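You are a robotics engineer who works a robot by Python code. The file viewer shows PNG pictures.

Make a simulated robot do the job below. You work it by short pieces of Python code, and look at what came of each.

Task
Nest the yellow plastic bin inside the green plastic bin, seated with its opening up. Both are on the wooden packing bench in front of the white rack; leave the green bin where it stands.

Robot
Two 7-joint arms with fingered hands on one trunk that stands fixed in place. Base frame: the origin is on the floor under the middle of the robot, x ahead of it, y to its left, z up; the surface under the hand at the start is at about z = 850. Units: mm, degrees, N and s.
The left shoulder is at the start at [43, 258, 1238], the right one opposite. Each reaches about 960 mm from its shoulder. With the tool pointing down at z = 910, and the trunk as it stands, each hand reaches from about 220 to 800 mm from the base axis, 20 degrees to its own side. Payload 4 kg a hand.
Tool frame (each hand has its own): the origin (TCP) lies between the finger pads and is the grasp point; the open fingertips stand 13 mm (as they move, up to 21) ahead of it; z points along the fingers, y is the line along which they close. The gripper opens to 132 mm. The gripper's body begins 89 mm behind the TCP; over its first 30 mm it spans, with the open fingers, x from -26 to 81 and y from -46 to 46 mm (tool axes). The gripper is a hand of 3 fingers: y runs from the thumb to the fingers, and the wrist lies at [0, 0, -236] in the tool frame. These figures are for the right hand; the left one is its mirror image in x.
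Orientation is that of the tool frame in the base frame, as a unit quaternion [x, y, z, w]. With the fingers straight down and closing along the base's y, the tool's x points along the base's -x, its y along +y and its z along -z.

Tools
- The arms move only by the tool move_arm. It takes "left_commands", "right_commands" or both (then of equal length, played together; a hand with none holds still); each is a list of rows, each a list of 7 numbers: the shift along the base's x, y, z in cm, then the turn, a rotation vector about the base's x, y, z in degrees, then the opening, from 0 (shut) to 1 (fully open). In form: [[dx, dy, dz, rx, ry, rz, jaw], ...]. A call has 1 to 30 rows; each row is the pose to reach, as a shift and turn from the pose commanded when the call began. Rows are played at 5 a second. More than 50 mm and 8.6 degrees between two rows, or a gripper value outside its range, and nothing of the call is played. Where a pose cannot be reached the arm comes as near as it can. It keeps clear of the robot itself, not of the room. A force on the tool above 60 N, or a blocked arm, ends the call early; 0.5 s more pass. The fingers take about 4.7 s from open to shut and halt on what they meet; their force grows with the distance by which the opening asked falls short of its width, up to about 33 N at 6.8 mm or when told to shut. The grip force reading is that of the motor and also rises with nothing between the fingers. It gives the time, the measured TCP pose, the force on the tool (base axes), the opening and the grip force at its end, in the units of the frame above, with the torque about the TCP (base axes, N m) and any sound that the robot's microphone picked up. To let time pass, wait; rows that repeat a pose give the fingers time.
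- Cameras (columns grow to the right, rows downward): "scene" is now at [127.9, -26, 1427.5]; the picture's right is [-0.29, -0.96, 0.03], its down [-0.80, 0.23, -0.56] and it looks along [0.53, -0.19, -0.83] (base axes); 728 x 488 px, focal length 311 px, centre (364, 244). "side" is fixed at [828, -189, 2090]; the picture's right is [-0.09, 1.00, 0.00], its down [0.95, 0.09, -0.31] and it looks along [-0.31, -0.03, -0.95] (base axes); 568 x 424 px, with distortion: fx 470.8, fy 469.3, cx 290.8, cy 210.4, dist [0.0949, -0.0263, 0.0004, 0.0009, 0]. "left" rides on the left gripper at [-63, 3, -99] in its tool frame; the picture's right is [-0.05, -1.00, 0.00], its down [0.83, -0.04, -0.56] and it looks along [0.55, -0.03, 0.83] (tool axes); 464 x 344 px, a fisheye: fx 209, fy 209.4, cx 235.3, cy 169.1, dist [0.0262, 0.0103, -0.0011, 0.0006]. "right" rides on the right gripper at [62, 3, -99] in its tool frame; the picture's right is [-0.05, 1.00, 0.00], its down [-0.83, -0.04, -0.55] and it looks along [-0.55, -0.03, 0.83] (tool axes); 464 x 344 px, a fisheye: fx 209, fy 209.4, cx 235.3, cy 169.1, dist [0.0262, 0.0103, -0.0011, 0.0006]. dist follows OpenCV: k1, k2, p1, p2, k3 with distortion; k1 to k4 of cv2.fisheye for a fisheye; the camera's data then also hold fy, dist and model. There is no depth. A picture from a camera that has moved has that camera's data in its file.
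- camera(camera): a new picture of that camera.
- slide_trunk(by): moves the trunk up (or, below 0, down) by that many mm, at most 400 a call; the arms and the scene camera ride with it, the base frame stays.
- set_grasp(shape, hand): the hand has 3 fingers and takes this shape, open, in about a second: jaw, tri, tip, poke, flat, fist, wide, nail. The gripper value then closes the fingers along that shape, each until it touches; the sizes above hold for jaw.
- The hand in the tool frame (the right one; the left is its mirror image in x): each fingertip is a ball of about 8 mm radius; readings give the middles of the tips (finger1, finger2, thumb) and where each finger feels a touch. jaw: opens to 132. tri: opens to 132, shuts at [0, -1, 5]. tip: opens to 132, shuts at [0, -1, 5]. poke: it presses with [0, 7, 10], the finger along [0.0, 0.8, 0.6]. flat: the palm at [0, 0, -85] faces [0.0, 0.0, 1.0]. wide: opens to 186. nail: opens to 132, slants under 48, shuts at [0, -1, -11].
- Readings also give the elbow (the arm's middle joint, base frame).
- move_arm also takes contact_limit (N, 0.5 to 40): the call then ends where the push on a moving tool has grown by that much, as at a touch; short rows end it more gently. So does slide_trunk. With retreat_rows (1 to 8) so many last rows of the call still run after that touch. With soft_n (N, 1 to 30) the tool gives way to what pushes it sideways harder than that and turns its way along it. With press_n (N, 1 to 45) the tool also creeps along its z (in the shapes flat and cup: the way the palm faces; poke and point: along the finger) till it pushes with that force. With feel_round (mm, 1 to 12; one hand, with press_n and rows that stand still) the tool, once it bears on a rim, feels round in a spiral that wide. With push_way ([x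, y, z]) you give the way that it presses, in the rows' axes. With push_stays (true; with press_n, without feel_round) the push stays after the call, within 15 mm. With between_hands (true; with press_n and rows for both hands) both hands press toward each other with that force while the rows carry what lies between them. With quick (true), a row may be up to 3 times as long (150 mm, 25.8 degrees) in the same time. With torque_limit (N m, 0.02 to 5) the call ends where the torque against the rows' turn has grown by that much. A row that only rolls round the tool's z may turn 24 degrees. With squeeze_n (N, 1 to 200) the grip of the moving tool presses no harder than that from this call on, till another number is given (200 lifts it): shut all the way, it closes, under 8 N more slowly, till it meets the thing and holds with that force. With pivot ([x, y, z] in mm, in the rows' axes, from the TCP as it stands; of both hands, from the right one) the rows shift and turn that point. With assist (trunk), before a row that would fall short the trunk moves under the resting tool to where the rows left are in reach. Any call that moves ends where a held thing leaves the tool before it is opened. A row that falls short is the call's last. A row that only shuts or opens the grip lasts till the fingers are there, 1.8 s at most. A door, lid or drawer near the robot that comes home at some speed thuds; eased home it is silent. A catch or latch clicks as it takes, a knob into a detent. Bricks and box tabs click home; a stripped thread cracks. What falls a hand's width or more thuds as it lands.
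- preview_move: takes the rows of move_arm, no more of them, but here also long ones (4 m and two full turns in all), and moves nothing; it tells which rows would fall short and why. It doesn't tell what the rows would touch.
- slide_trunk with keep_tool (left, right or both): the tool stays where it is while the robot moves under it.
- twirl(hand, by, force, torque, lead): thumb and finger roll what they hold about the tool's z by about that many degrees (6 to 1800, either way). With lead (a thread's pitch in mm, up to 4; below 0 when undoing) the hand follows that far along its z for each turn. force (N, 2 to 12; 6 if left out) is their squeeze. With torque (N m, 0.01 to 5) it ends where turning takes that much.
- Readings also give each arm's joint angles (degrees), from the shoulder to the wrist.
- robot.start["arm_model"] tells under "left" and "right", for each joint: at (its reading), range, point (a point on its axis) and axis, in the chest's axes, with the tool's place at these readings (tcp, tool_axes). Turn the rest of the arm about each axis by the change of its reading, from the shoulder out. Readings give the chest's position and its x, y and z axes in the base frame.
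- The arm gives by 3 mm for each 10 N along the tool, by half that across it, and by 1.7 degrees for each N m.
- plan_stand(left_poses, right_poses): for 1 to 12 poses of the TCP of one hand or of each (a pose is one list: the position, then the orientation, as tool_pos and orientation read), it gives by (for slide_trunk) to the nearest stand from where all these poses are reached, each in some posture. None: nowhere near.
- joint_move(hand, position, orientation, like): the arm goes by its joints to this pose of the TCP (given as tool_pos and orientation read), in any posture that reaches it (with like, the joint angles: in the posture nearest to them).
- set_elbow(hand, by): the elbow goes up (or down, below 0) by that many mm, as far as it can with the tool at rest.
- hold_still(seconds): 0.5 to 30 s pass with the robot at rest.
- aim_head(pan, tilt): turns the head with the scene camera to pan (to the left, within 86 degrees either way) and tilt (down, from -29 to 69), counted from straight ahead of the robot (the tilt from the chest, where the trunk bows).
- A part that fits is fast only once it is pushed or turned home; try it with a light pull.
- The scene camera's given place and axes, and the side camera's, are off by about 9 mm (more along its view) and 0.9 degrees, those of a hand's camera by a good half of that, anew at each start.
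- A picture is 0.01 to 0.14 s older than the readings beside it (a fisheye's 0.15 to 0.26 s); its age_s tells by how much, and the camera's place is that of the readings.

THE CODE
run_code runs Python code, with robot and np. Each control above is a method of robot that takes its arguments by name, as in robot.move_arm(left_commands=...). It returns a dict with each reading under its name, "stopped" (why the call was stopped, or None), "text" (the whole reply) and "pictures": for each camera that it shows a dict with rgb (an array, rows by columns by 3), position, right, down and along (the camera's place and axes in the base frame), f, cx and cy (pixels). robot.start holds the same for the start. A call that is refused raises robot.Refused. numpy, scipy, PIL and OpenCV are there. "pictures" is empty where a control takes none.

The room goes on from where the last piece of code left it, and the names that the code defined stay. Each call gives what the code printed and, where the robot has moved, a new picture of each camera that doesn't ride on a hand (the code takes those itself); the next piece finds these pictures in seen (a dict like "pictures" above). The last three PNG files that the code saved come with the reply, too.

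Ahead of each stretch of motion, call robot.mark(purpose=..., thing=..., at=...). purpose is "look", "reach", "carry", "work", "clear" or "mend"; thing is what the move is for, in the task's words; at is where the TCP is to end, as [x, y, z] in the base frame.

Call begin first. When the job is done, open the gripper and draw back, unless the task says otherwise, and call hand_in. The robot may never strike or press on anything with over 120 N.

Request:
begin()

```text
The code runs in /workdir/runs/start0.
time: 0.0
left_tool_pos: [538.7, 159.2, 1271.6]
left_orientation: [-0.001, 1.0, 0.001, -0.001]
left_wrist_force: [0.7, 0.2, 0.3]
left_moment: [0.0, -0.01, 0.01]
left_opening: 131.9
left_grasp_force: 0.1
left_shape: jaw
left_fingertips: [[-12.2, 74.4, 5.4], [11.9, 73.9, 5.8], [0.0, -75.1, 4.6]]
left_joint angles: [115.6, 33.7, -79.0, 74.7, -78.7, 115.2, -44.8]
left_elbow: [323.8, 417.8, 1343.0]
right_tool_pos: [510.1, -365.0, 1246.1]
right_orientation: [0.0, 1.0, 0.001, 0.0]
right_wrist_force: [-0.1, 0.1, 0.1]
right_moment: [-0.01, 0.0, 0.03]
right_opening: 131.7
right_grasp_force: 0.1
right_shape: jaw
right_fingertips: [[12.7, 73.7, 4.2], [-12.4, 73.7, 5.1], [-1.1, -75.6, 3.6]]
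right_joint angles: [-12.5, 136.5, 20.5, 86.4, -46.2, 88.8, 102.2]
right_elbow: [147.6, -483.4, 1471.4]
trunk travel left (down, up): [-268.0, 194.0]
chest position: [8.5, -1.2, 1240.0]
chest axes: [[0.9949, 0.0001, -0.1011], [0.0, 1.0, 0.0007], [0.1011, -0.0007, 0.9949]]
head pan, tilt: [-17.2, 50.3]
at 0 s; pictures: scene, side
```

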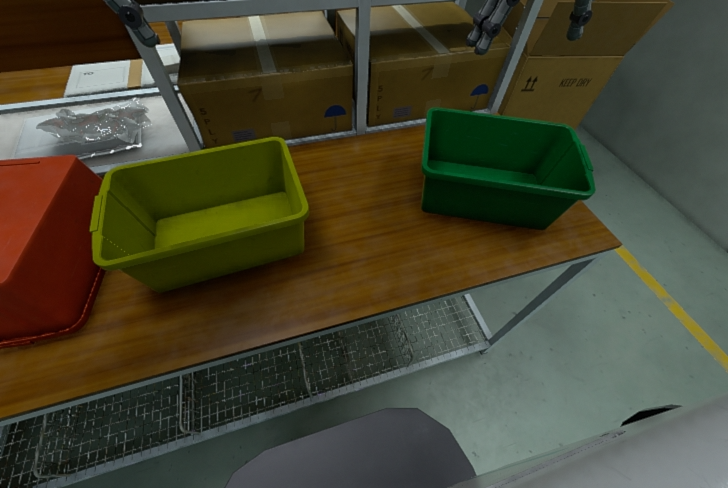

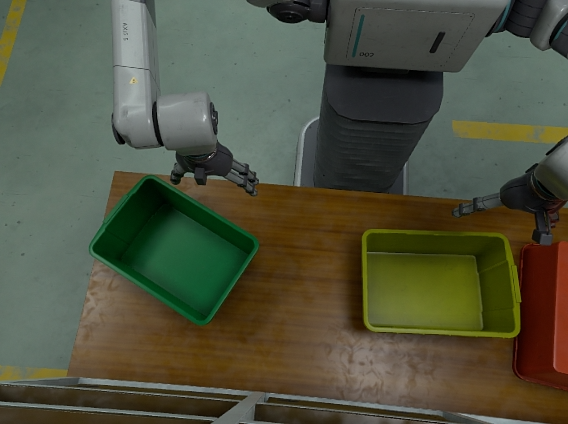

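```python
from PIL import Image
import cv2
print(robot.start.keys())
for k,v in robot.start['pictures'].items():
    print(k,{a:b for a,b in v.items() if a!='rgb'})
print(robot.start['arm_model'])
P0={}
for c in ['scene','side','left','right']:
    r=robot.camera(camera=c)
    P0[c]=r['pictures'][c]
    print(c,{a:b for a,b in P0[c].items() if a!='rgb'})
def save(img,name,s=2):
    Image.fromarray(img).resize((int(img.shape[1]*s),int(img.shape[0]*s)),Image.LANCZOS).save(name)
save(P0['side']['rgb'],'side.png',3)
save(P0['left']['rgb'],'left.png',2)
save(P0['right']['rgb'],'right.png',2)
```

```text
dict_keys(['stopped', 'text', 'time', 'left_tool_pos', 'left_orientation', 'left_wrist_force', 'left_moment', 'left_opening', 'left_grasp_force', 'left_shape', 'left_fingertips', 'left_joint angles', 'left_elbow', 'right_tool_pos', 'right_orientation', 'right_wrist_force', 'right_moment', 'right_opening', 'right_grasp_force', 'right_shape', 'right_fingertips', 'right_joint angles', 'right_elbow', 'trunk travel left (down, up)', 'chest position', 'chest axes', 'head pan, tilt', 'pictures', 'arm_model'])
scene {'position': array([ 127.9,  -26. , 1427.5]), 'right': array([-0.2944, -0.9552,  0.0293]), 'down': array([-0.7961,  0.2282, -0.5605]), 'along': array([ 0.5287, -0.1883, -0.8276]), 'f': 310.8, 'cx': 364.0, 'cy': 244.0, 'age_s': 0.032}
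right {'position': array([ 446.4, -361.9, 1343.9]), 'right': array([0.0523, 0.9987, 0.0028]), 'down': array([ 0.8297, -0.045 ,  0.5564]), 'along': array([ 0.5558, -0.0268, -0.8309]), 'f': 209.0, 'cx': 235.3, 'cy': 169.1, 'fy': 209.4, 'dist': array([ 0.0262,  0.0103, -0.0011,  0.0006]), 'model': 'fisheye', 'age_s': 0.228}
left {'position': array([ 601.1,  162.3, 1371.4]), 'right': array([ 5.270e-02, -9.986e-01,  9.000e-04]), 'down': array([-0.8299, -0.0433,  0.5562]), 'along': array([-0.5554, -0.0301, -0.8311]), 'f': 209.0, 'cx': 235.3, 'cy': 169.1, 'fy': 209.4, 'dist': array([ 0.0262,  0.0103, -0.0011,  0.0006]), 'model': 'fisheye', 'age_s': 0.211}
side {'position': array([ 828., -189., 2090.]), 'right': array([-0.0898,  0.996 ,  0.    ]), 'down': array([ 0.9469,  0.0853, -0.31  ]), 'along': array([-0.3087, -0.0278, -0.9507]), 'f': 470.8, 'cx': 290.8, 'cy': 210.4, 'fy': 469.3, 'dist': array([ 0.0949, -0.0263,  0.0004,  0.0009,  0.    ]), 'model': 'radial', 'age_s': 0.1}
{'left': {'at': [115.63, 33.71, -79.02, 74.69, -78.66, 115.24, -44.82], 'range': [[-66.0, 170.0], [-23.0, 147.0], [-147.0, 147.0], [2.0, 144.0], [-164.0, 164.0], [-115.0, 115.0], [-172.0, 172.0]], 'point': [[35.3, 185.5, 0.4], [35.3, 259.0, 0.4], [111.6, 315.6, 37.3], [302.4, 421.8, 136.4], [392.2, 369.1, 202.4], [495.7, 160.9, 322.0], [501.4, 160.9, 267.3]], 'axis': [[-0.0001, -1.0, 0.0007], [-0.436, 0.0006, 0.9], [-0.7487, -0.5552, -0.3623], [0.5231, -0.1591, -0.8373], [-0.5904, 0.6408, -0.4907], [0.7055, 0.7051, 0.072], [-0.1029, 0.0014, 0.9947]], 'slides': [False, False, False, False, False, False, False], 'tcp': [520.0, 160.6, 86.9], 'tool_axes': [[-0.9947, -0.0003, -0.1029], [-0.0002, 1.0, -0.0014], [0.1029, -0.0014, -0.9947]]}, 'right': {'at': [-12.48, 136.47, 20.52, 86.42, -46.16, 88.77, 102.15],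 'range': [[-66.0, 170.0], [-23.0, 147.0], [-147.0, 147.0], [2.0, 144.0], [-164.0, 164.0], [-115.0, 115.0], [-172.0, 172.0]], 'point': [[35.3, -183.8, 0.7], [35.3, -257.4, 0.7], [51.0, -327.5, 73.0], [118.1, -483.1, 242.6], [237.1, -480.2, 274.5], [470.1, -363.2, 293.7], [475.9, -363.1, 239.0]], 'axis': [[-0.0001, -1.0, 0.0007], [-0.9772, 0.0002, 0.2125], [0.154, -0.6883, 0.7089], [-0.2054, 0.6795, 0.7044], [0.9742, 0.2106, 0.0809], [-0.2096, 0.9776, -0.0208], [0.1044, 0.0012, -0.9945]], 'slides': [False, False, False, False, False, False, False], 'tcp': [494.8, -362.9, 58.6], 'tool_axes': [[-0.9945, -0.0001, -0.1044], [-0.0002, 1.0, 0.0012], [0.1044, 0.0012, -0.9945]]}}
scene {'position': array([ 127.9,  -26. , 1427.5]), 'right': array([-0.2944, -0.9552,  0.0293]), 'down': array([-0.7961,  0.2282, -0.5605]), 'along': array([ 0.5287, -0.1883, -0.8276]), 'f': 310.8, 'cx': 364.0, 'cy': 244.0, 'age_s': 0.032}
side {'position': array([ 828., -189., 2090.]), 'right': array([-0.0898,  0.996 ,  0.    ]), 'down': array([ 0.9469,  0.0853, -0.31  ]), 'along': array([-0.3087, -0.0278, -0.9507]), 'f': 470.8, 'cx': 290.8, 'cy': 210.4, 'fy': 469.3, 'dist': array([ 0.0949, -0.0263,  0.0004,  0.0009,  0.    ]), 'model': 'radial', 'age_s': 0.1}
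left {'position': array([ 601.1,  162.3, 1371.4]), 'right': array([ 5.270e-02, -9.986e-01,  9.000e-04]), 'down': array([-0.8299, -0.0433,  0.5562]), 'along': array([-0.5554, -0.0301, -0.8311]), 'f': 209.0, 'cx': 235.3, 'cy': 169.1, 'fy': 209.4, 'dist': array([ 0.0262,  0.0103, -0.0011,  0.0006]), 'model': 'fisheye', 'age_s': 0.211}
right {'position': array([ 446.4, -361.9, 1343.9]), 'right': array([0.0523, 0.9987, 0.0028]), 'down': array([ 0.8297, -0.045 ,  0.5564]), 'along': array([ 0.5558, -0.0268, -0.8309]), 'f': 209.0, 'cx': 235.3, 'cy': 169.1, 'fy': 209.4, 'dist': array([ 0.0262,  0.0103, -0.0011,  0.0006]), 'model': 'fisheye', 'age_s': 0.228}
at 0 s; pictures: side.png, left.png, right.png
```

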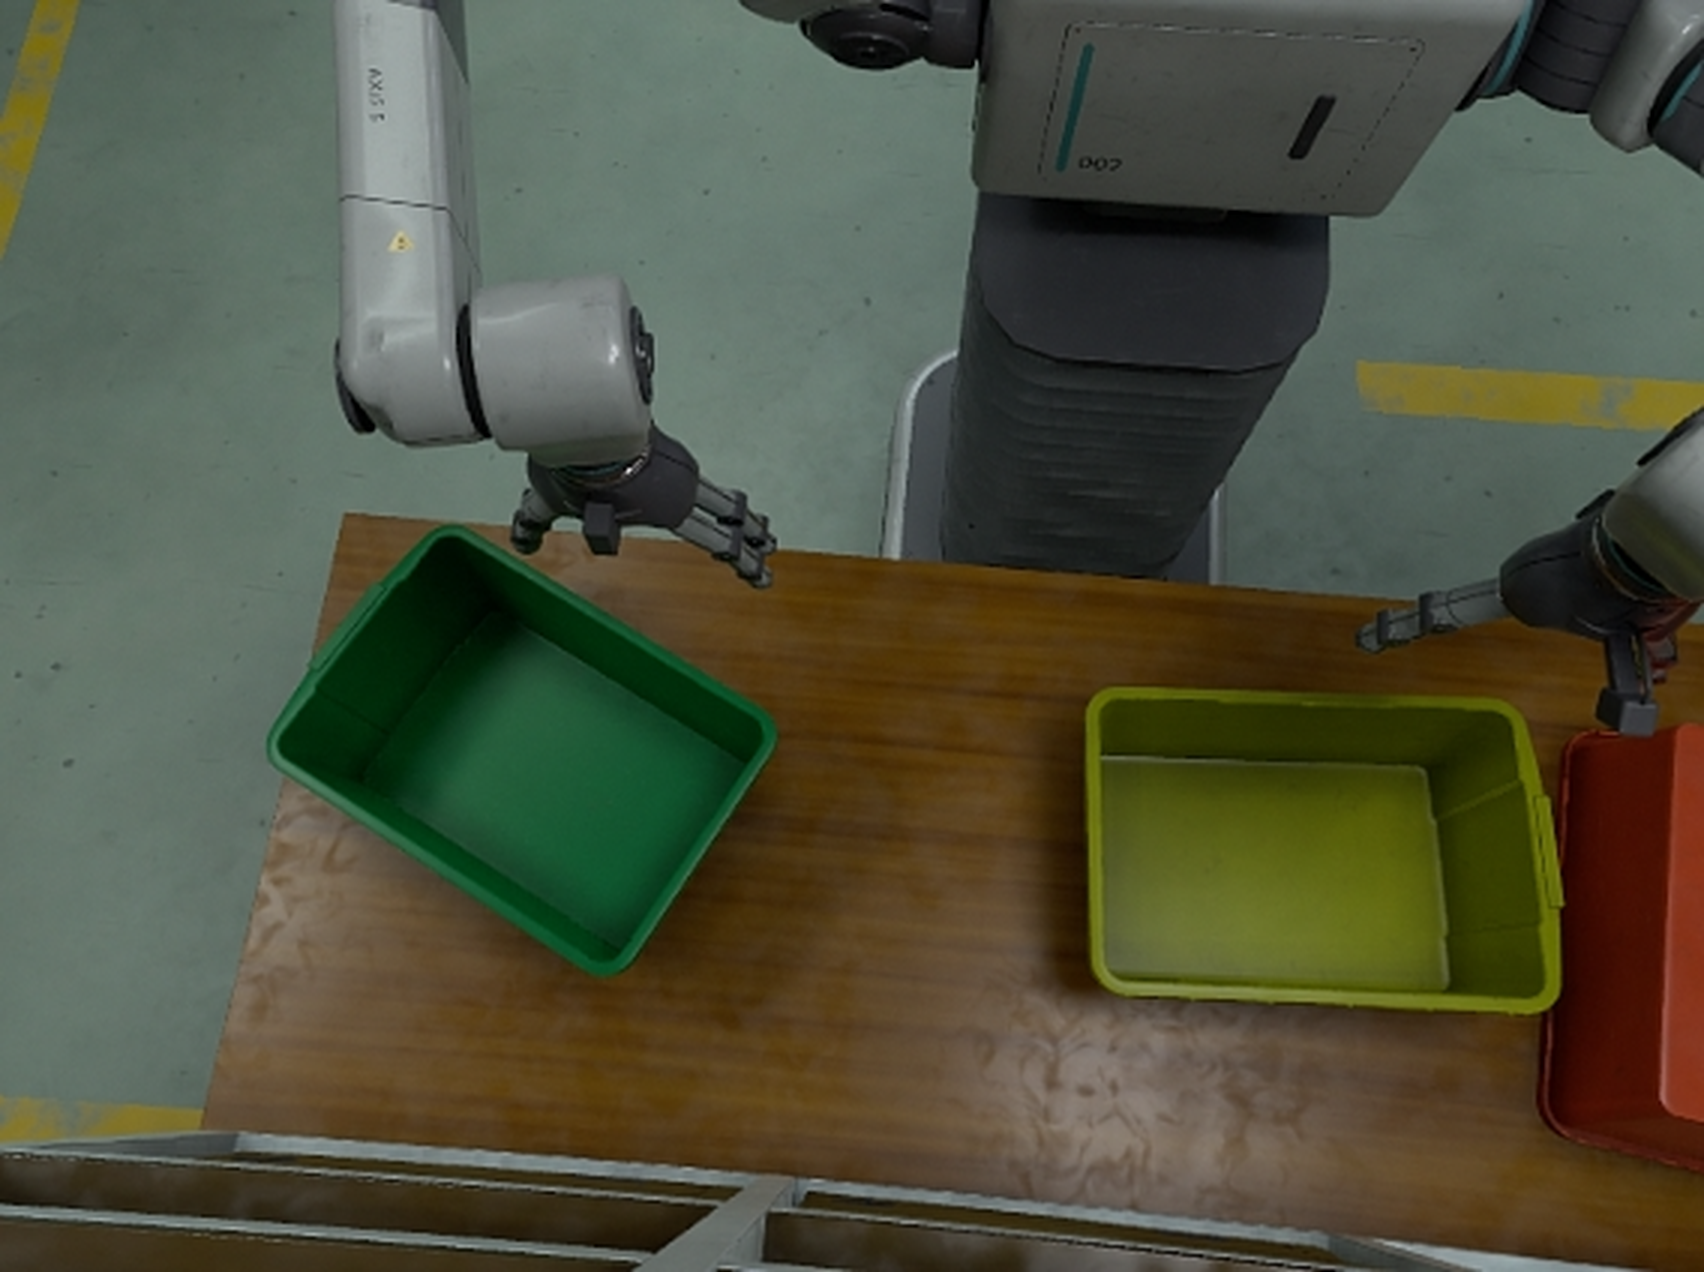

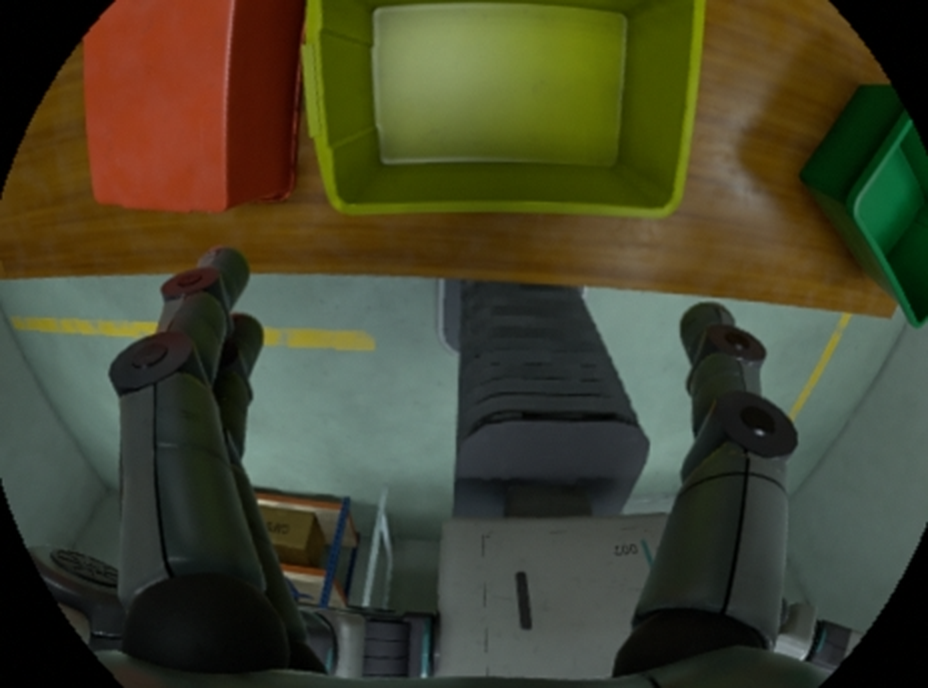

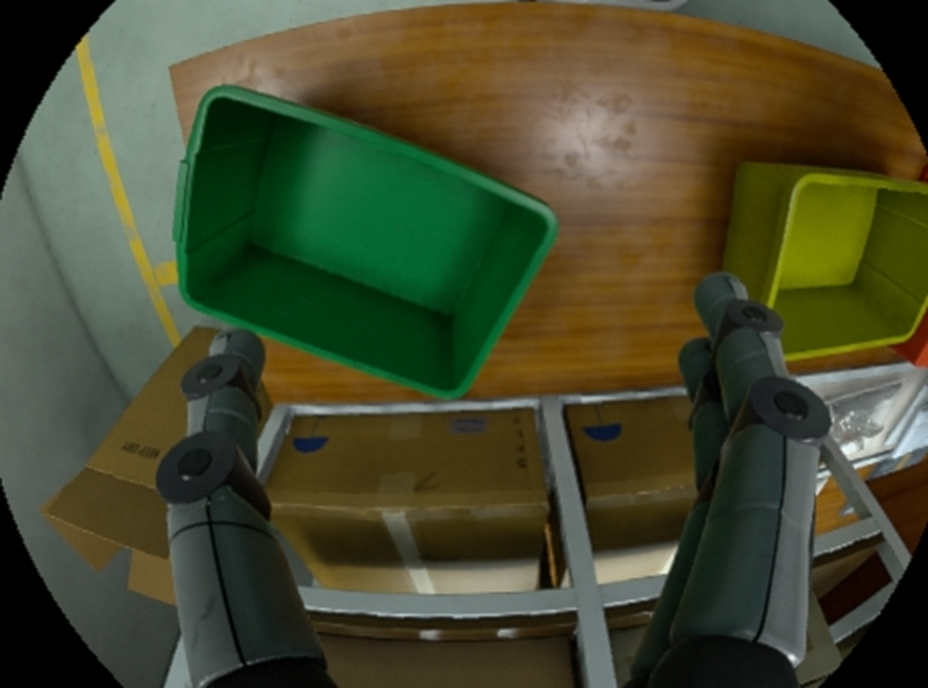

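```python
def avg(c,n=6):
    L=[robot.camera(camera=c)['pictures'][c] for i in range(n)]
    p=dict(L[-1]); p['rgb']=np.mean([l['rgb'].astype(float) for l in L],0).round().astype(np.uint8); return p
for c in P0: P0[c]=avg(c)
def crop(img,x0,y0,x1,y1,s,g=0.7):
    a=(255*(img[y0:y1,x0:x1]/255.)**g).astype(np.uint8)
    return np.array(Image.fromarray(a).resize(((x1-x0)*s,(y1-y0)*s),Image.BICUBIC))
Image.fromarray(np.vstack([crop(P0['scene']['rgb'],75,125,325,305,5),crop(P0['scene']['rgb'],385,95,635,240,5)])).save('a.png')
Image.fromarray(np.vstack([crop(P0['left']['rgb'],135,0,375,120,6),crop(P0['right']['rgb'],60,30,300,210,6)])).save('b.png')
Image.fromarray(np.vstack([crop(P0['side']['rgb'],345,215,545,350,6),crop(P0['side']['rgb'],75,165,275,335,6)])).save('c.png')
```

```text
at 0 s; pictures: a.png, b.png, c.png
```

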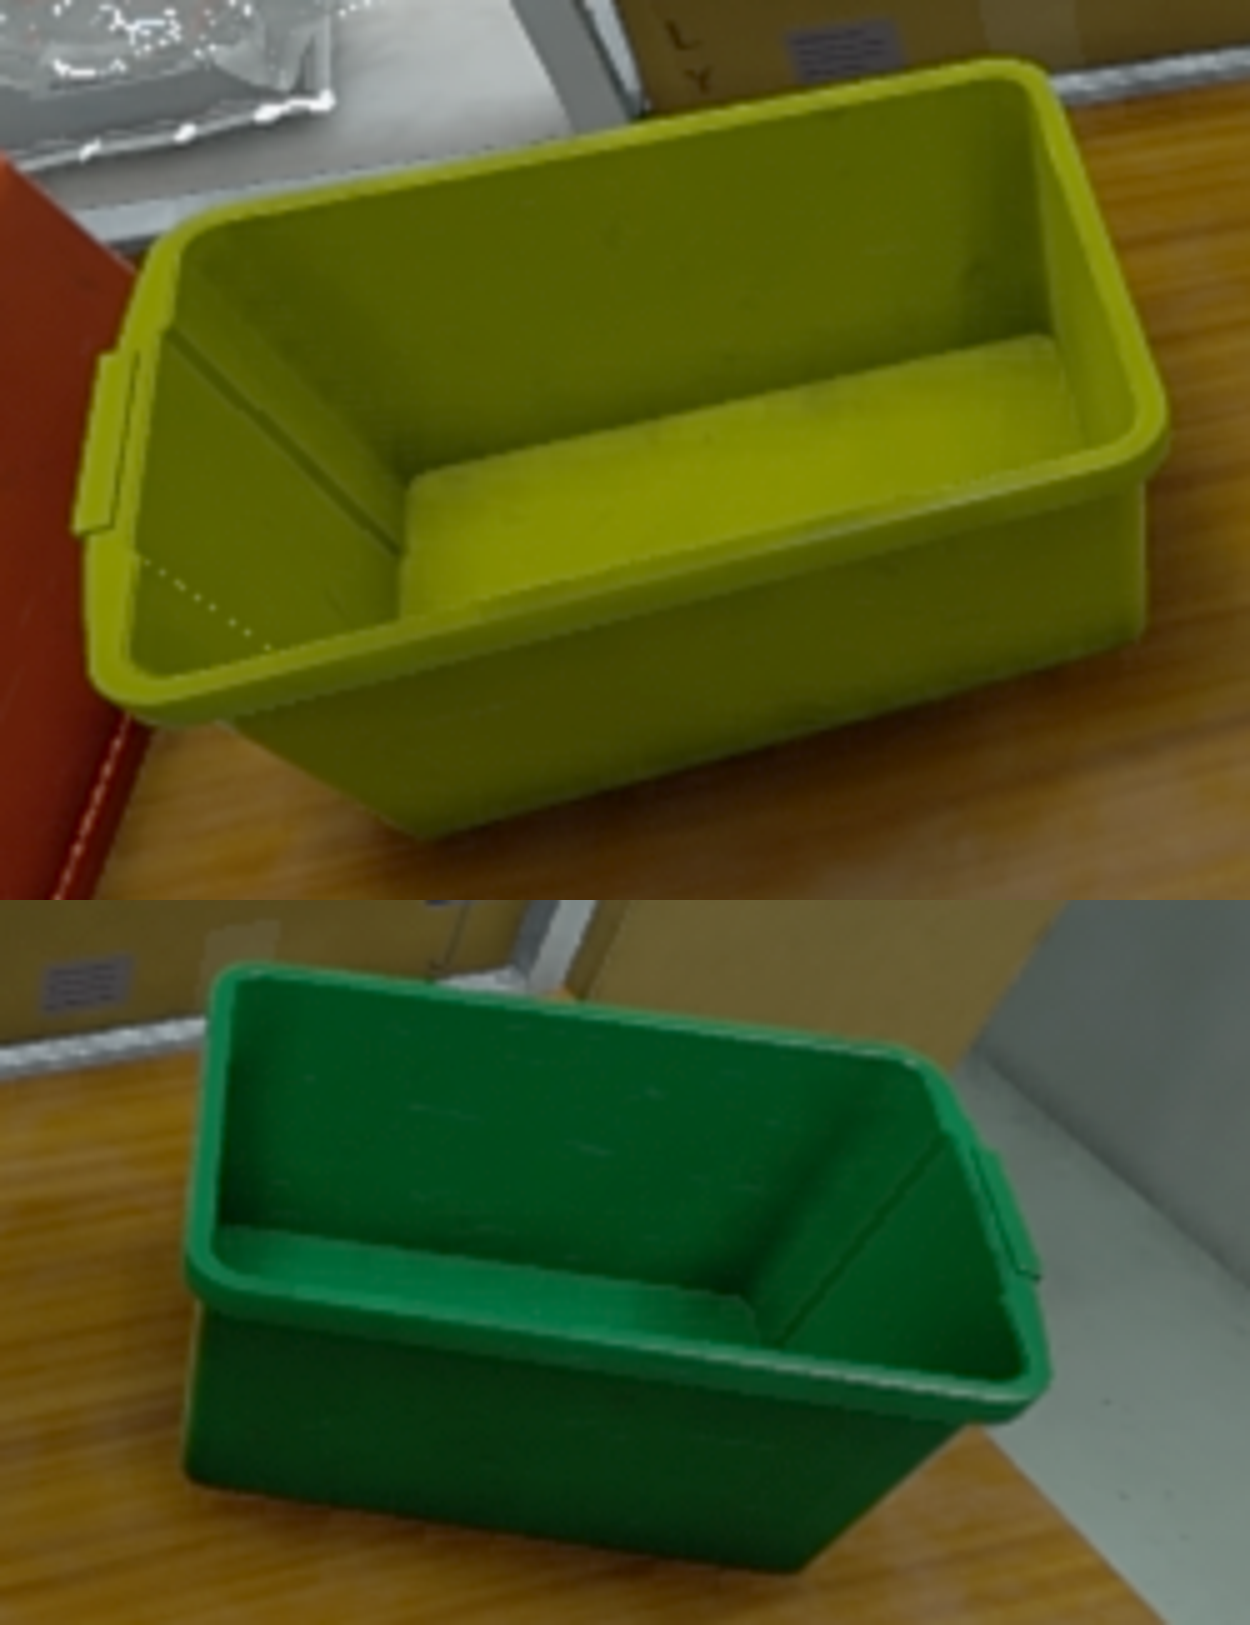

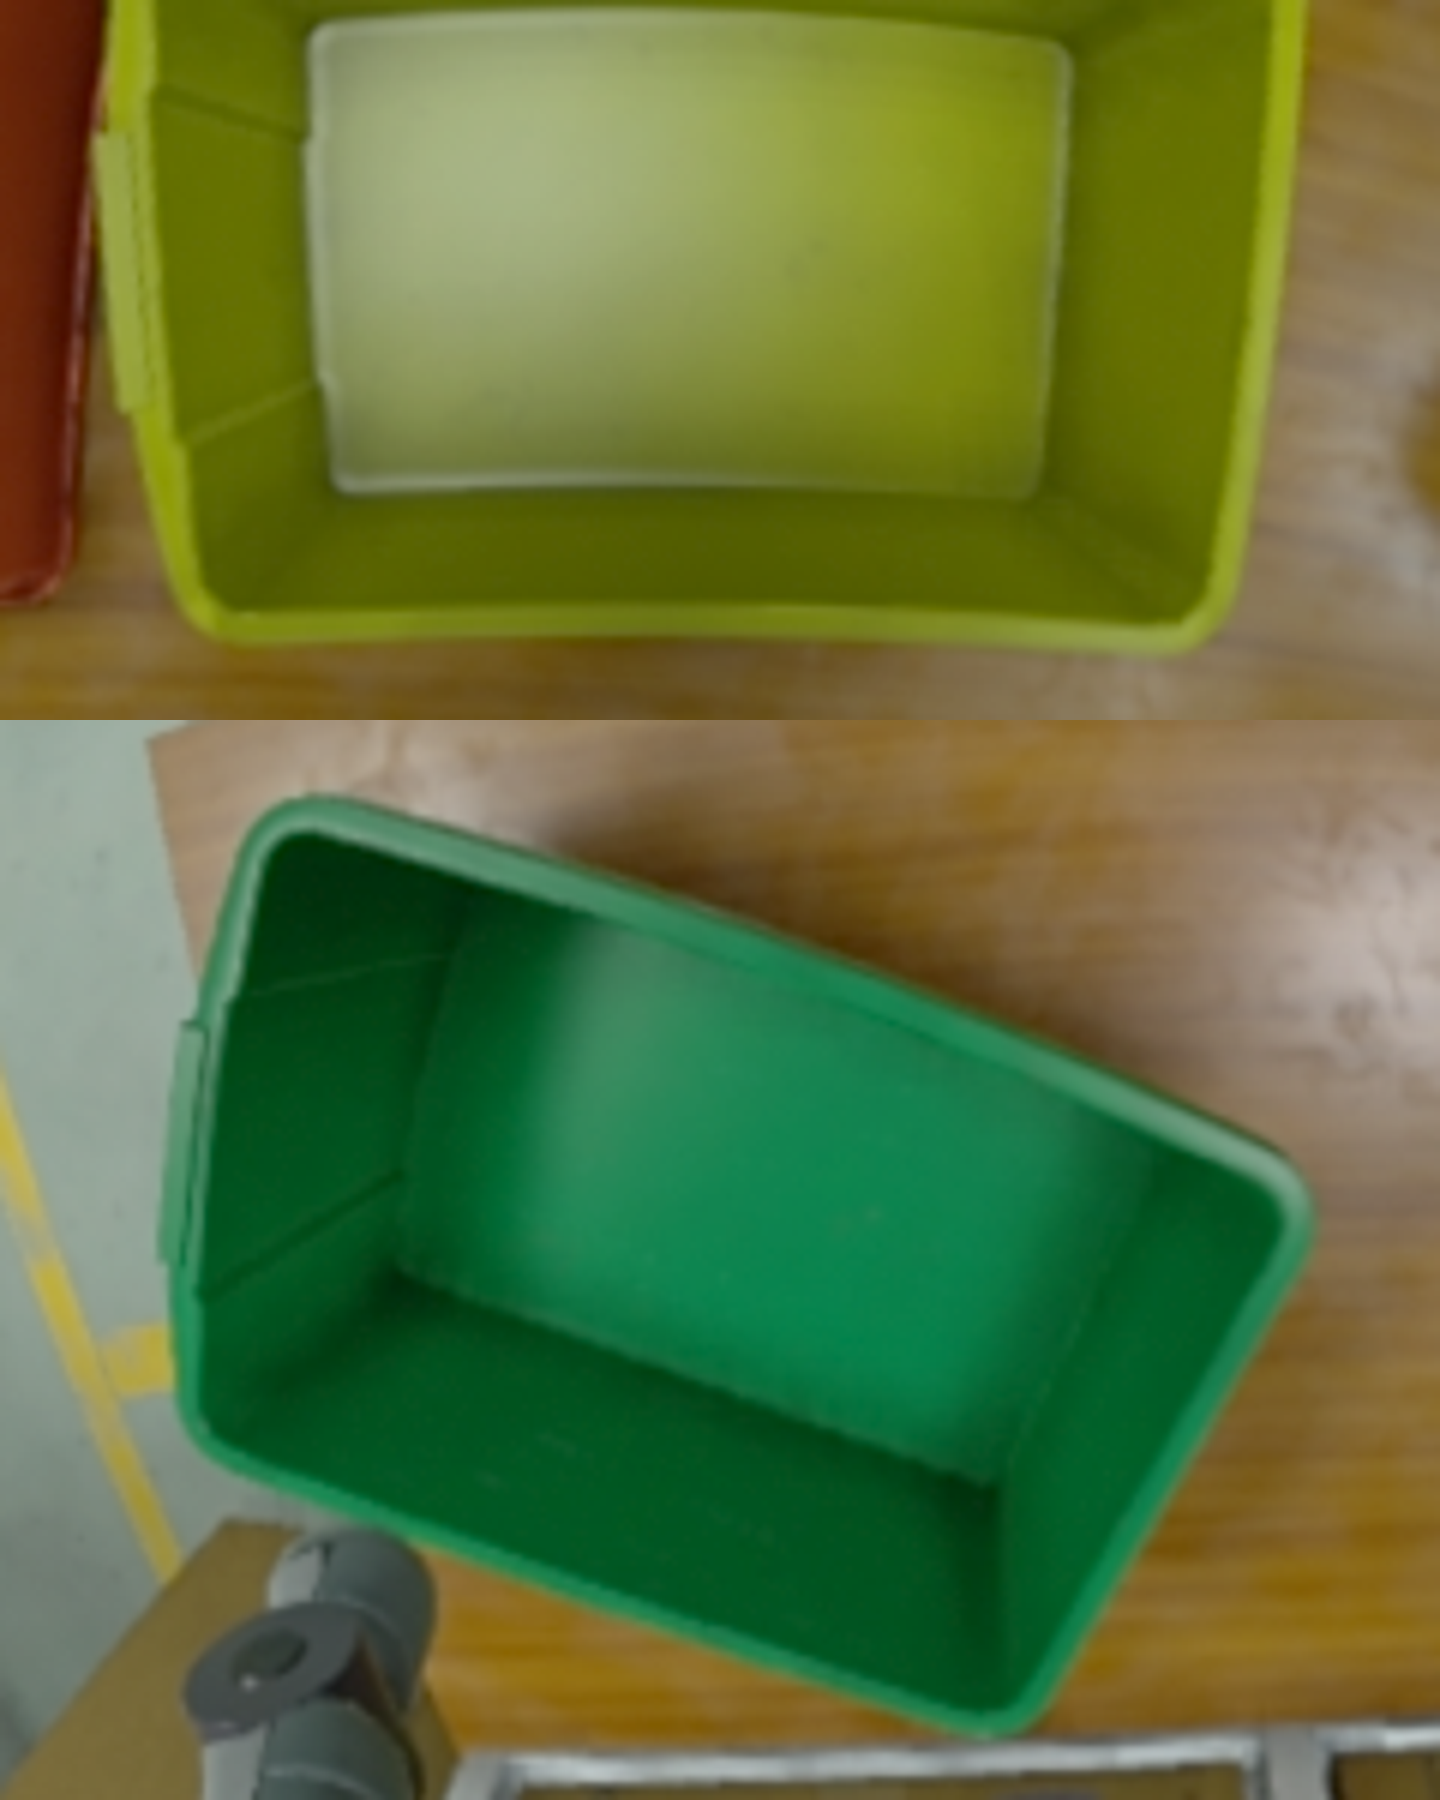

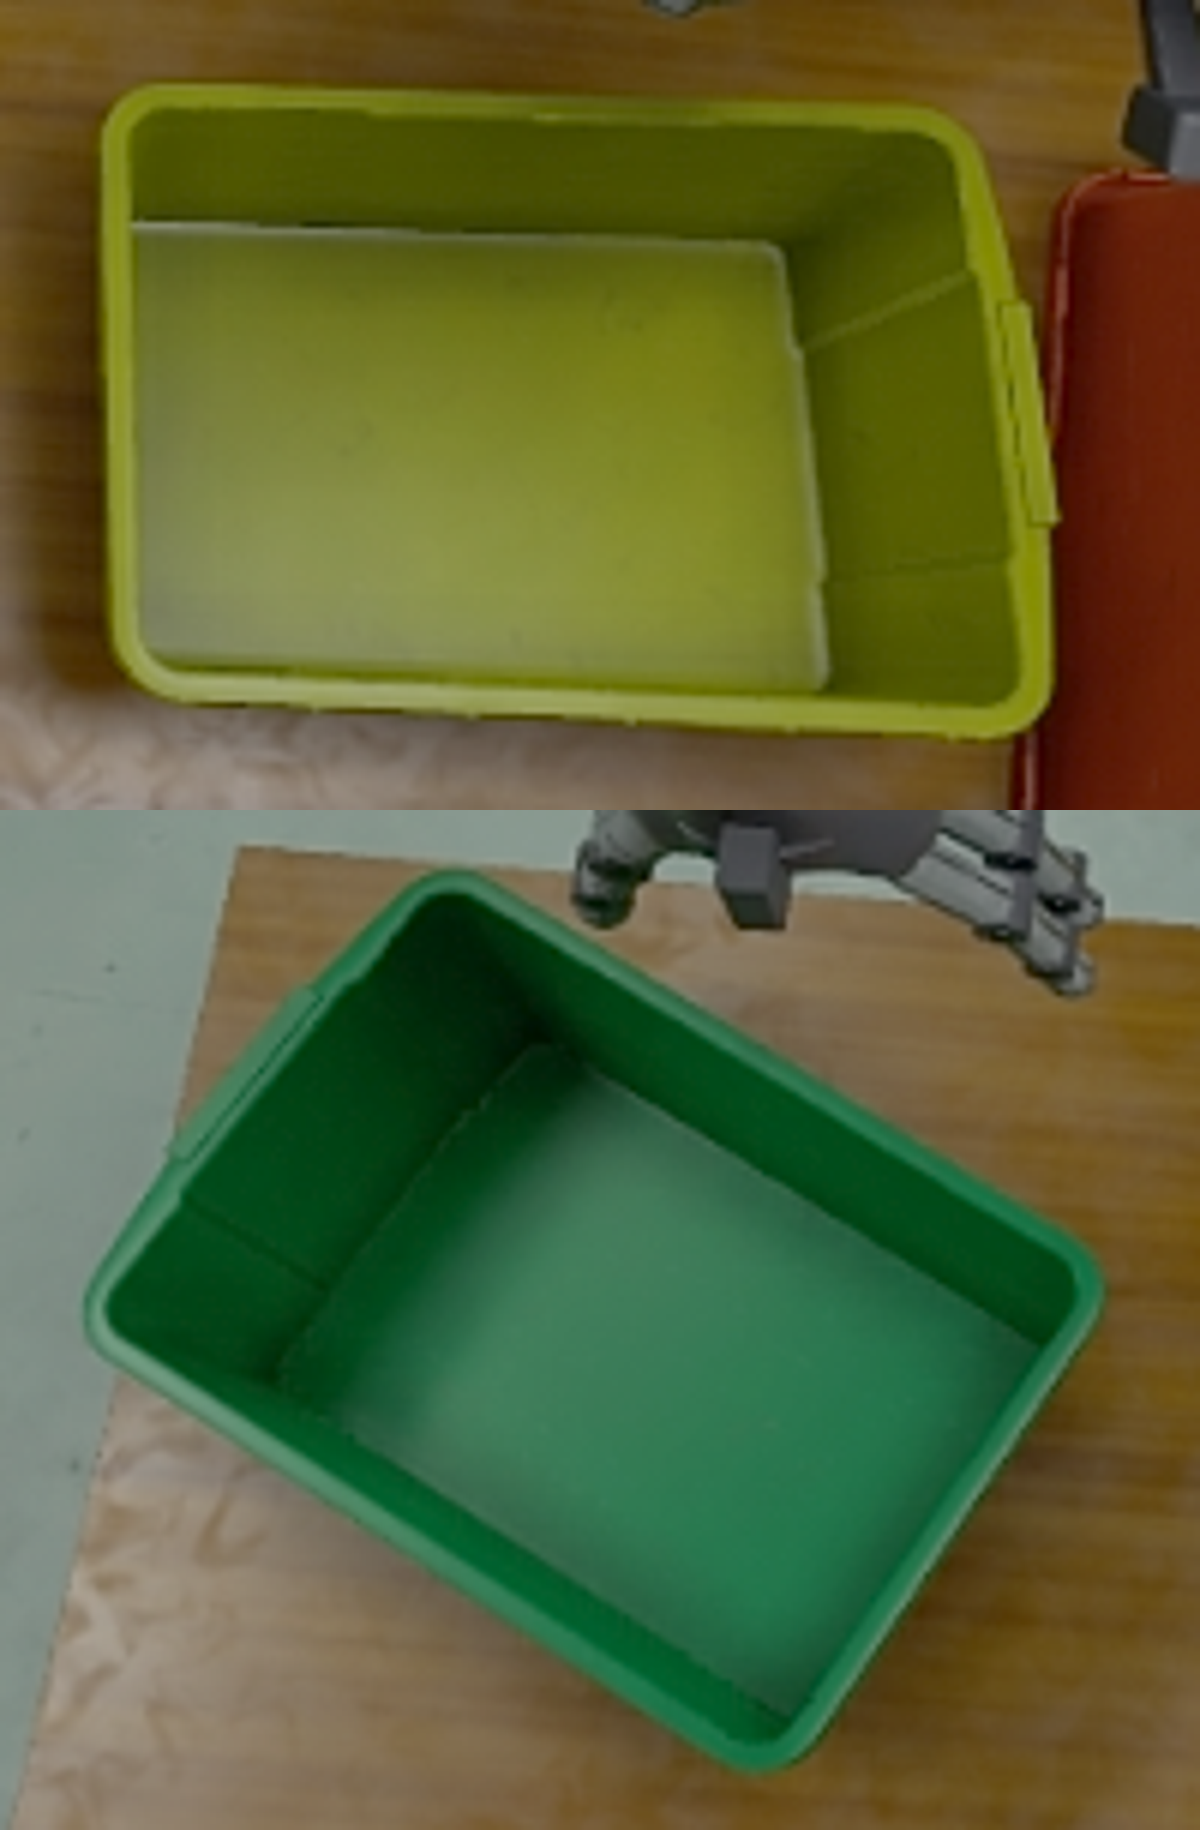

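```python
from scipy.spatial.transform import Rotation as Rot
from scipy.optimize import least_squares
def camR(p):
    R=np.array([p['right'],p['down'],p['along']]); u,s,vt=np.linalg.svd(R); return u@vt
def proj(p,X):
    X=np.atleast_2d(X).astype(float)
    c=(X-p['position'])@camR(p).T
    fx=p['f']; fy=p.get('fy',fx); m=p.get('model')
    if m=='fisheye':
        r=np.hypot(c[:,0],c[:,1])+1e-12; th=np.arctan2(r,c[:,2]); k=p['dist']
        td=th*(1+k[0]*th**2+k[1]*th**4+k[2]*th**6+k[3]*th**8)
        x=c[:,0]/r*td; y=c[:,1]/r*td
    else:
        x=c[:,0]/c[:,2]; y=c[:,1]/c[:,2]
        if m=='radial':
            k1,k2,p1,p2,k3=p['dist']; r2=x*x+y*y; g=1+k1*r2+k2*r2**2+k3*r2**3
            x,y=x*g+2*p1*x*y+p2*(r2+2*x*x), y*g+p1*(r2+2*y*y)+2*p2*x*y
    return np.c_[fx*x+p['cx'],fy*y+p['cy']]
def ray(p,u,v):
    fx=p['f']; fy=p.get('fy',fx); m=p.get('model')
    K=np.array([[fx,0,p['cx']],[0,fy,p['cy']],[0,0,1.]]); pt=np.array([[[u,v]]],float)
    if m=='fisheye': x,y=cv2.fisheye.undistortPoints(pt,K,np.array(p['dist']))[0,0]
    elif m=='radial': x,y=cv2.undistortPoints(pt,K,np.array(p['dist']))[0,0]
    else: x,y=(u-p['cx'])/fx,(v-p['cy'])/fy
    d=camR(p).T@np.array([x,y,1]); return d/np.linalg.norm(d)
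def atz(p,u,v,z):
    d=ray(p,u,v); return p['position']+d*(z-p['position'][2])/d[2]
def tri(obs):
    A=np.zeros((3,3));b=np.zeros(3)
    for p,(u,v) in obs:
        d=ray(p,u,v); M=np.eye(3)-np.outer(d,d); A+=M; b+=M@p['position']
    X=np.linalg.solve(A,b)
    return X.round(1),[np.round(proj(p,X)[0]-uv,1).tolist() for p,uv in obs]
sy=lambda x,y:(P0['scene'],(75+x/5,125+y/5))
sg=lambda x,y:(P0['scene'],(385+x/5,95+(y-900)/5))
ly=lambda x,y:(P0['left'],(135+x/6,y/6))
rg=lambda x,y:(P0['right'],(60+x/6,30+(y-720)/6))
dy=lambda x,y:(P0['side'],(345+x/6,215+y/6))
dg=lambda x,y:(P0['side'],(75+x/6,165+(y-810)/6))
for n,o in {
'Y tab near':[sy(74,532),ly(120,410),dy(1029,302)],
'Y tab far':[sy(103,353),ly(96,135),dy(1060,522)],
'Y groove top near':[sy(133,552),ly(180,447),dy(978,272)],
'Y groove top far':[sy(168,328),ly(153,90),dy(1010,558)],
'Y groove bot far':[sy(403,553),ly(307,137),dy(825,580)],
'Y floor far left':[sy(410,475),ly(312,24),dy(828,690)],
'Y floor far right':[sy(1050,337),ly(1070,44)],
'Y rim near right':[sy(1160,440),ly(1220,638),dy(115,97)],
'Y rim near left':[sy(105,695),ly(200,625),dy(968,118)],
'Y rim far right':[sy(1035,65),dy(130,685)],
'G tab near':[sg(1040,1275),rg(182,1022),dg(300,985)],
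'G tab far':[sg(997,1152),rg(158,1260),dg(168,1152)],
'G groove top far':[sg(950,1133),rg(197,1298),dg(182,1198)],
'G groove bot far':[sg(775,1345),rg(402,1172),dg(330,1290)],
'G rim near left':[sg(195,1280),rg(1308,1190),dg(1104,1290)],
'G rim far left':[sg(220,968),rg(1015,1735),dg(762,1772)],
'G rim near right':[sg(1045,1392),rg(280,803),dg(445,868)],
'table corner':[(P0['scene'],(622,245)),rg(147,740),dg(238,846)],
}.items(): print(n,*tri(o))
```

```text
Y tab near [558.1 309.4 992.1] [[1.8, -0.4], [-2.0, 0.6], [-0.7, -0.1]]
Y tab far [642.3 313.2 993.6] [[0.9, -0.3], [-2.1, 0.6], [-1.3, 0.0]]
Y groove top near [546.4 291.8 989.5] [[1.7, -0.4], [-2.2, -0.0], [-1.0, -0.5]]
Y groove top far [655.9 297.  988. ] [[0.8, -0.2], [-1.9, 0.0], [-1.1, -0.3]]
Y groove bot far [651.4 283.5 846.1] [[1.1, -0.6], [-1.8, 0.4], [-1.0, -0.1]]
Y floor far left [697.1 282.3 846.9] [[1.2, -0.7], [-1.9, 0.6], [-0.9, -0.1]]
Y floor far right [715.5 -15.5 837.3] [[0.9, -0.9], [-1.3, 0.3]]
Y rim near right [506.2 -45.1 988.8] [[-1.1, -1.7], [-2.3, 0.2], [-2.2, -0.6]]
Y rim near left [486.8 289.5 991.8] [[2.3, -0.7], [-2.7, 1.2], [-1.3, 0.3]]
Y rim far right [735.4 -30.3 983. ] [[-2.6, -0.1], [-2.5, -0.5]]
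G tab near [ 462.1 -638.7  986.1] [[-4.9, -0.9], [-0.7, -2.8], [-2.3, -1.0]]
G tab far [ 537.7 -677.3  985.8] [[-5.0, -1.6], [-0.8, -3.6], [-2.6, -1.0]]
G groove top far [ 555.6 -667.8  983.9] [[-4.7, -1.3], [-0.9, -3.0], [-2.4, -1.0]]
G groove bot far [ 557.9 -651.8  849.1] [[-4.7, -0.7], [-1.3, -1.6], [-2.0, -1.3]]
G rim near left [ 559.1 -293.9  981.4] [[-4.4, -1.1], [-2.3, -1.1], [-1.4, -1.6]]
G rim far left [ 760.2 -396.7  986.2] [[-2.4, -2.2], [-2.4, -2.3], [0.2, -0.4]]
G rim near right [ 404.3 -588.8  986.4] [[-6.8, -0.4], [-2.3, -2.4], [-1.9, -1.3]]
table corner [ 342.6 -745.2  829.8] [[-4.6, -1.0], [-0.0, -1.9], [-2.3, -1.2]]
at 0 s; pictures: none, as the robot has not moved
```

```python
S=robot.start
def tips(r,h):
    return np.array(r[h+'_tool_pos'])+Rot.from_quat(r[h+'_orientation']).apply(np.array(r[h+'_fingertips']))
TL,TR=tips(S,'left'),tips(S,'right')
def ov(p,x0,y0,x1,y1,s,pts=(),lines=(),rad=None,g=0.6):
    a=crop(p['rgb'],x0,y0,x1,y1,s,g).copy()
    for X in pts:
        uv=(proj(p,X)[0]-[x0,y0])*s
        cv2.circle(a,tuple(int(round(t)) for t in uv),2,(255,0,0),-1)
        if rad:
            d=X-p['position'];d=d/np.linalg.norm(d);e1=np.cross(d,[1,0,0.1]);e1/=np.linalg.norm(e1);e2=np.cross(d,e1)
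            t=np.linspace(0,2*np.pi,30)[:,None]
            q=(proj(p,X+rad*(np.cos(t)*e1+np.sin(t)*e2))-[x0,y0])*s
            cv2.polylines(a,[q.round().astype(np.int32)],False,(255,0,0),1)
    for L in lines:
        q=(proj(p,L)-[x0,y0])*s
        cv2.polylines(a,[q.round().astype(np.int32)],False,(255,0,255),1,cv2.LINE_AA)
    return a
T=np.vstack([TL,TR])
Image.fromarray(np.vstack([ov(P0['side'],155,150,275,210,10,T,rad=8),ov(P0['side'],448,180,568,250,10,T,rad=8)])).save('a.png')
Image.fromarray(np.vstack([ov(P0['scene'],60,0,210,60,8,T,rad=8),ov(P0['scene'],455,0,605,70,8,T,rad=8)])).save('b.png')
Image.fromarray(np.vstack([ov(P0['left'],50,100,420,220,4,TL,rad=8),ov(P0['right'],50,100,420,220,4,TR,rad=8)])).save('c.png')
```

```text
at 0 s; pictures: a.png, b.png, c.png
```

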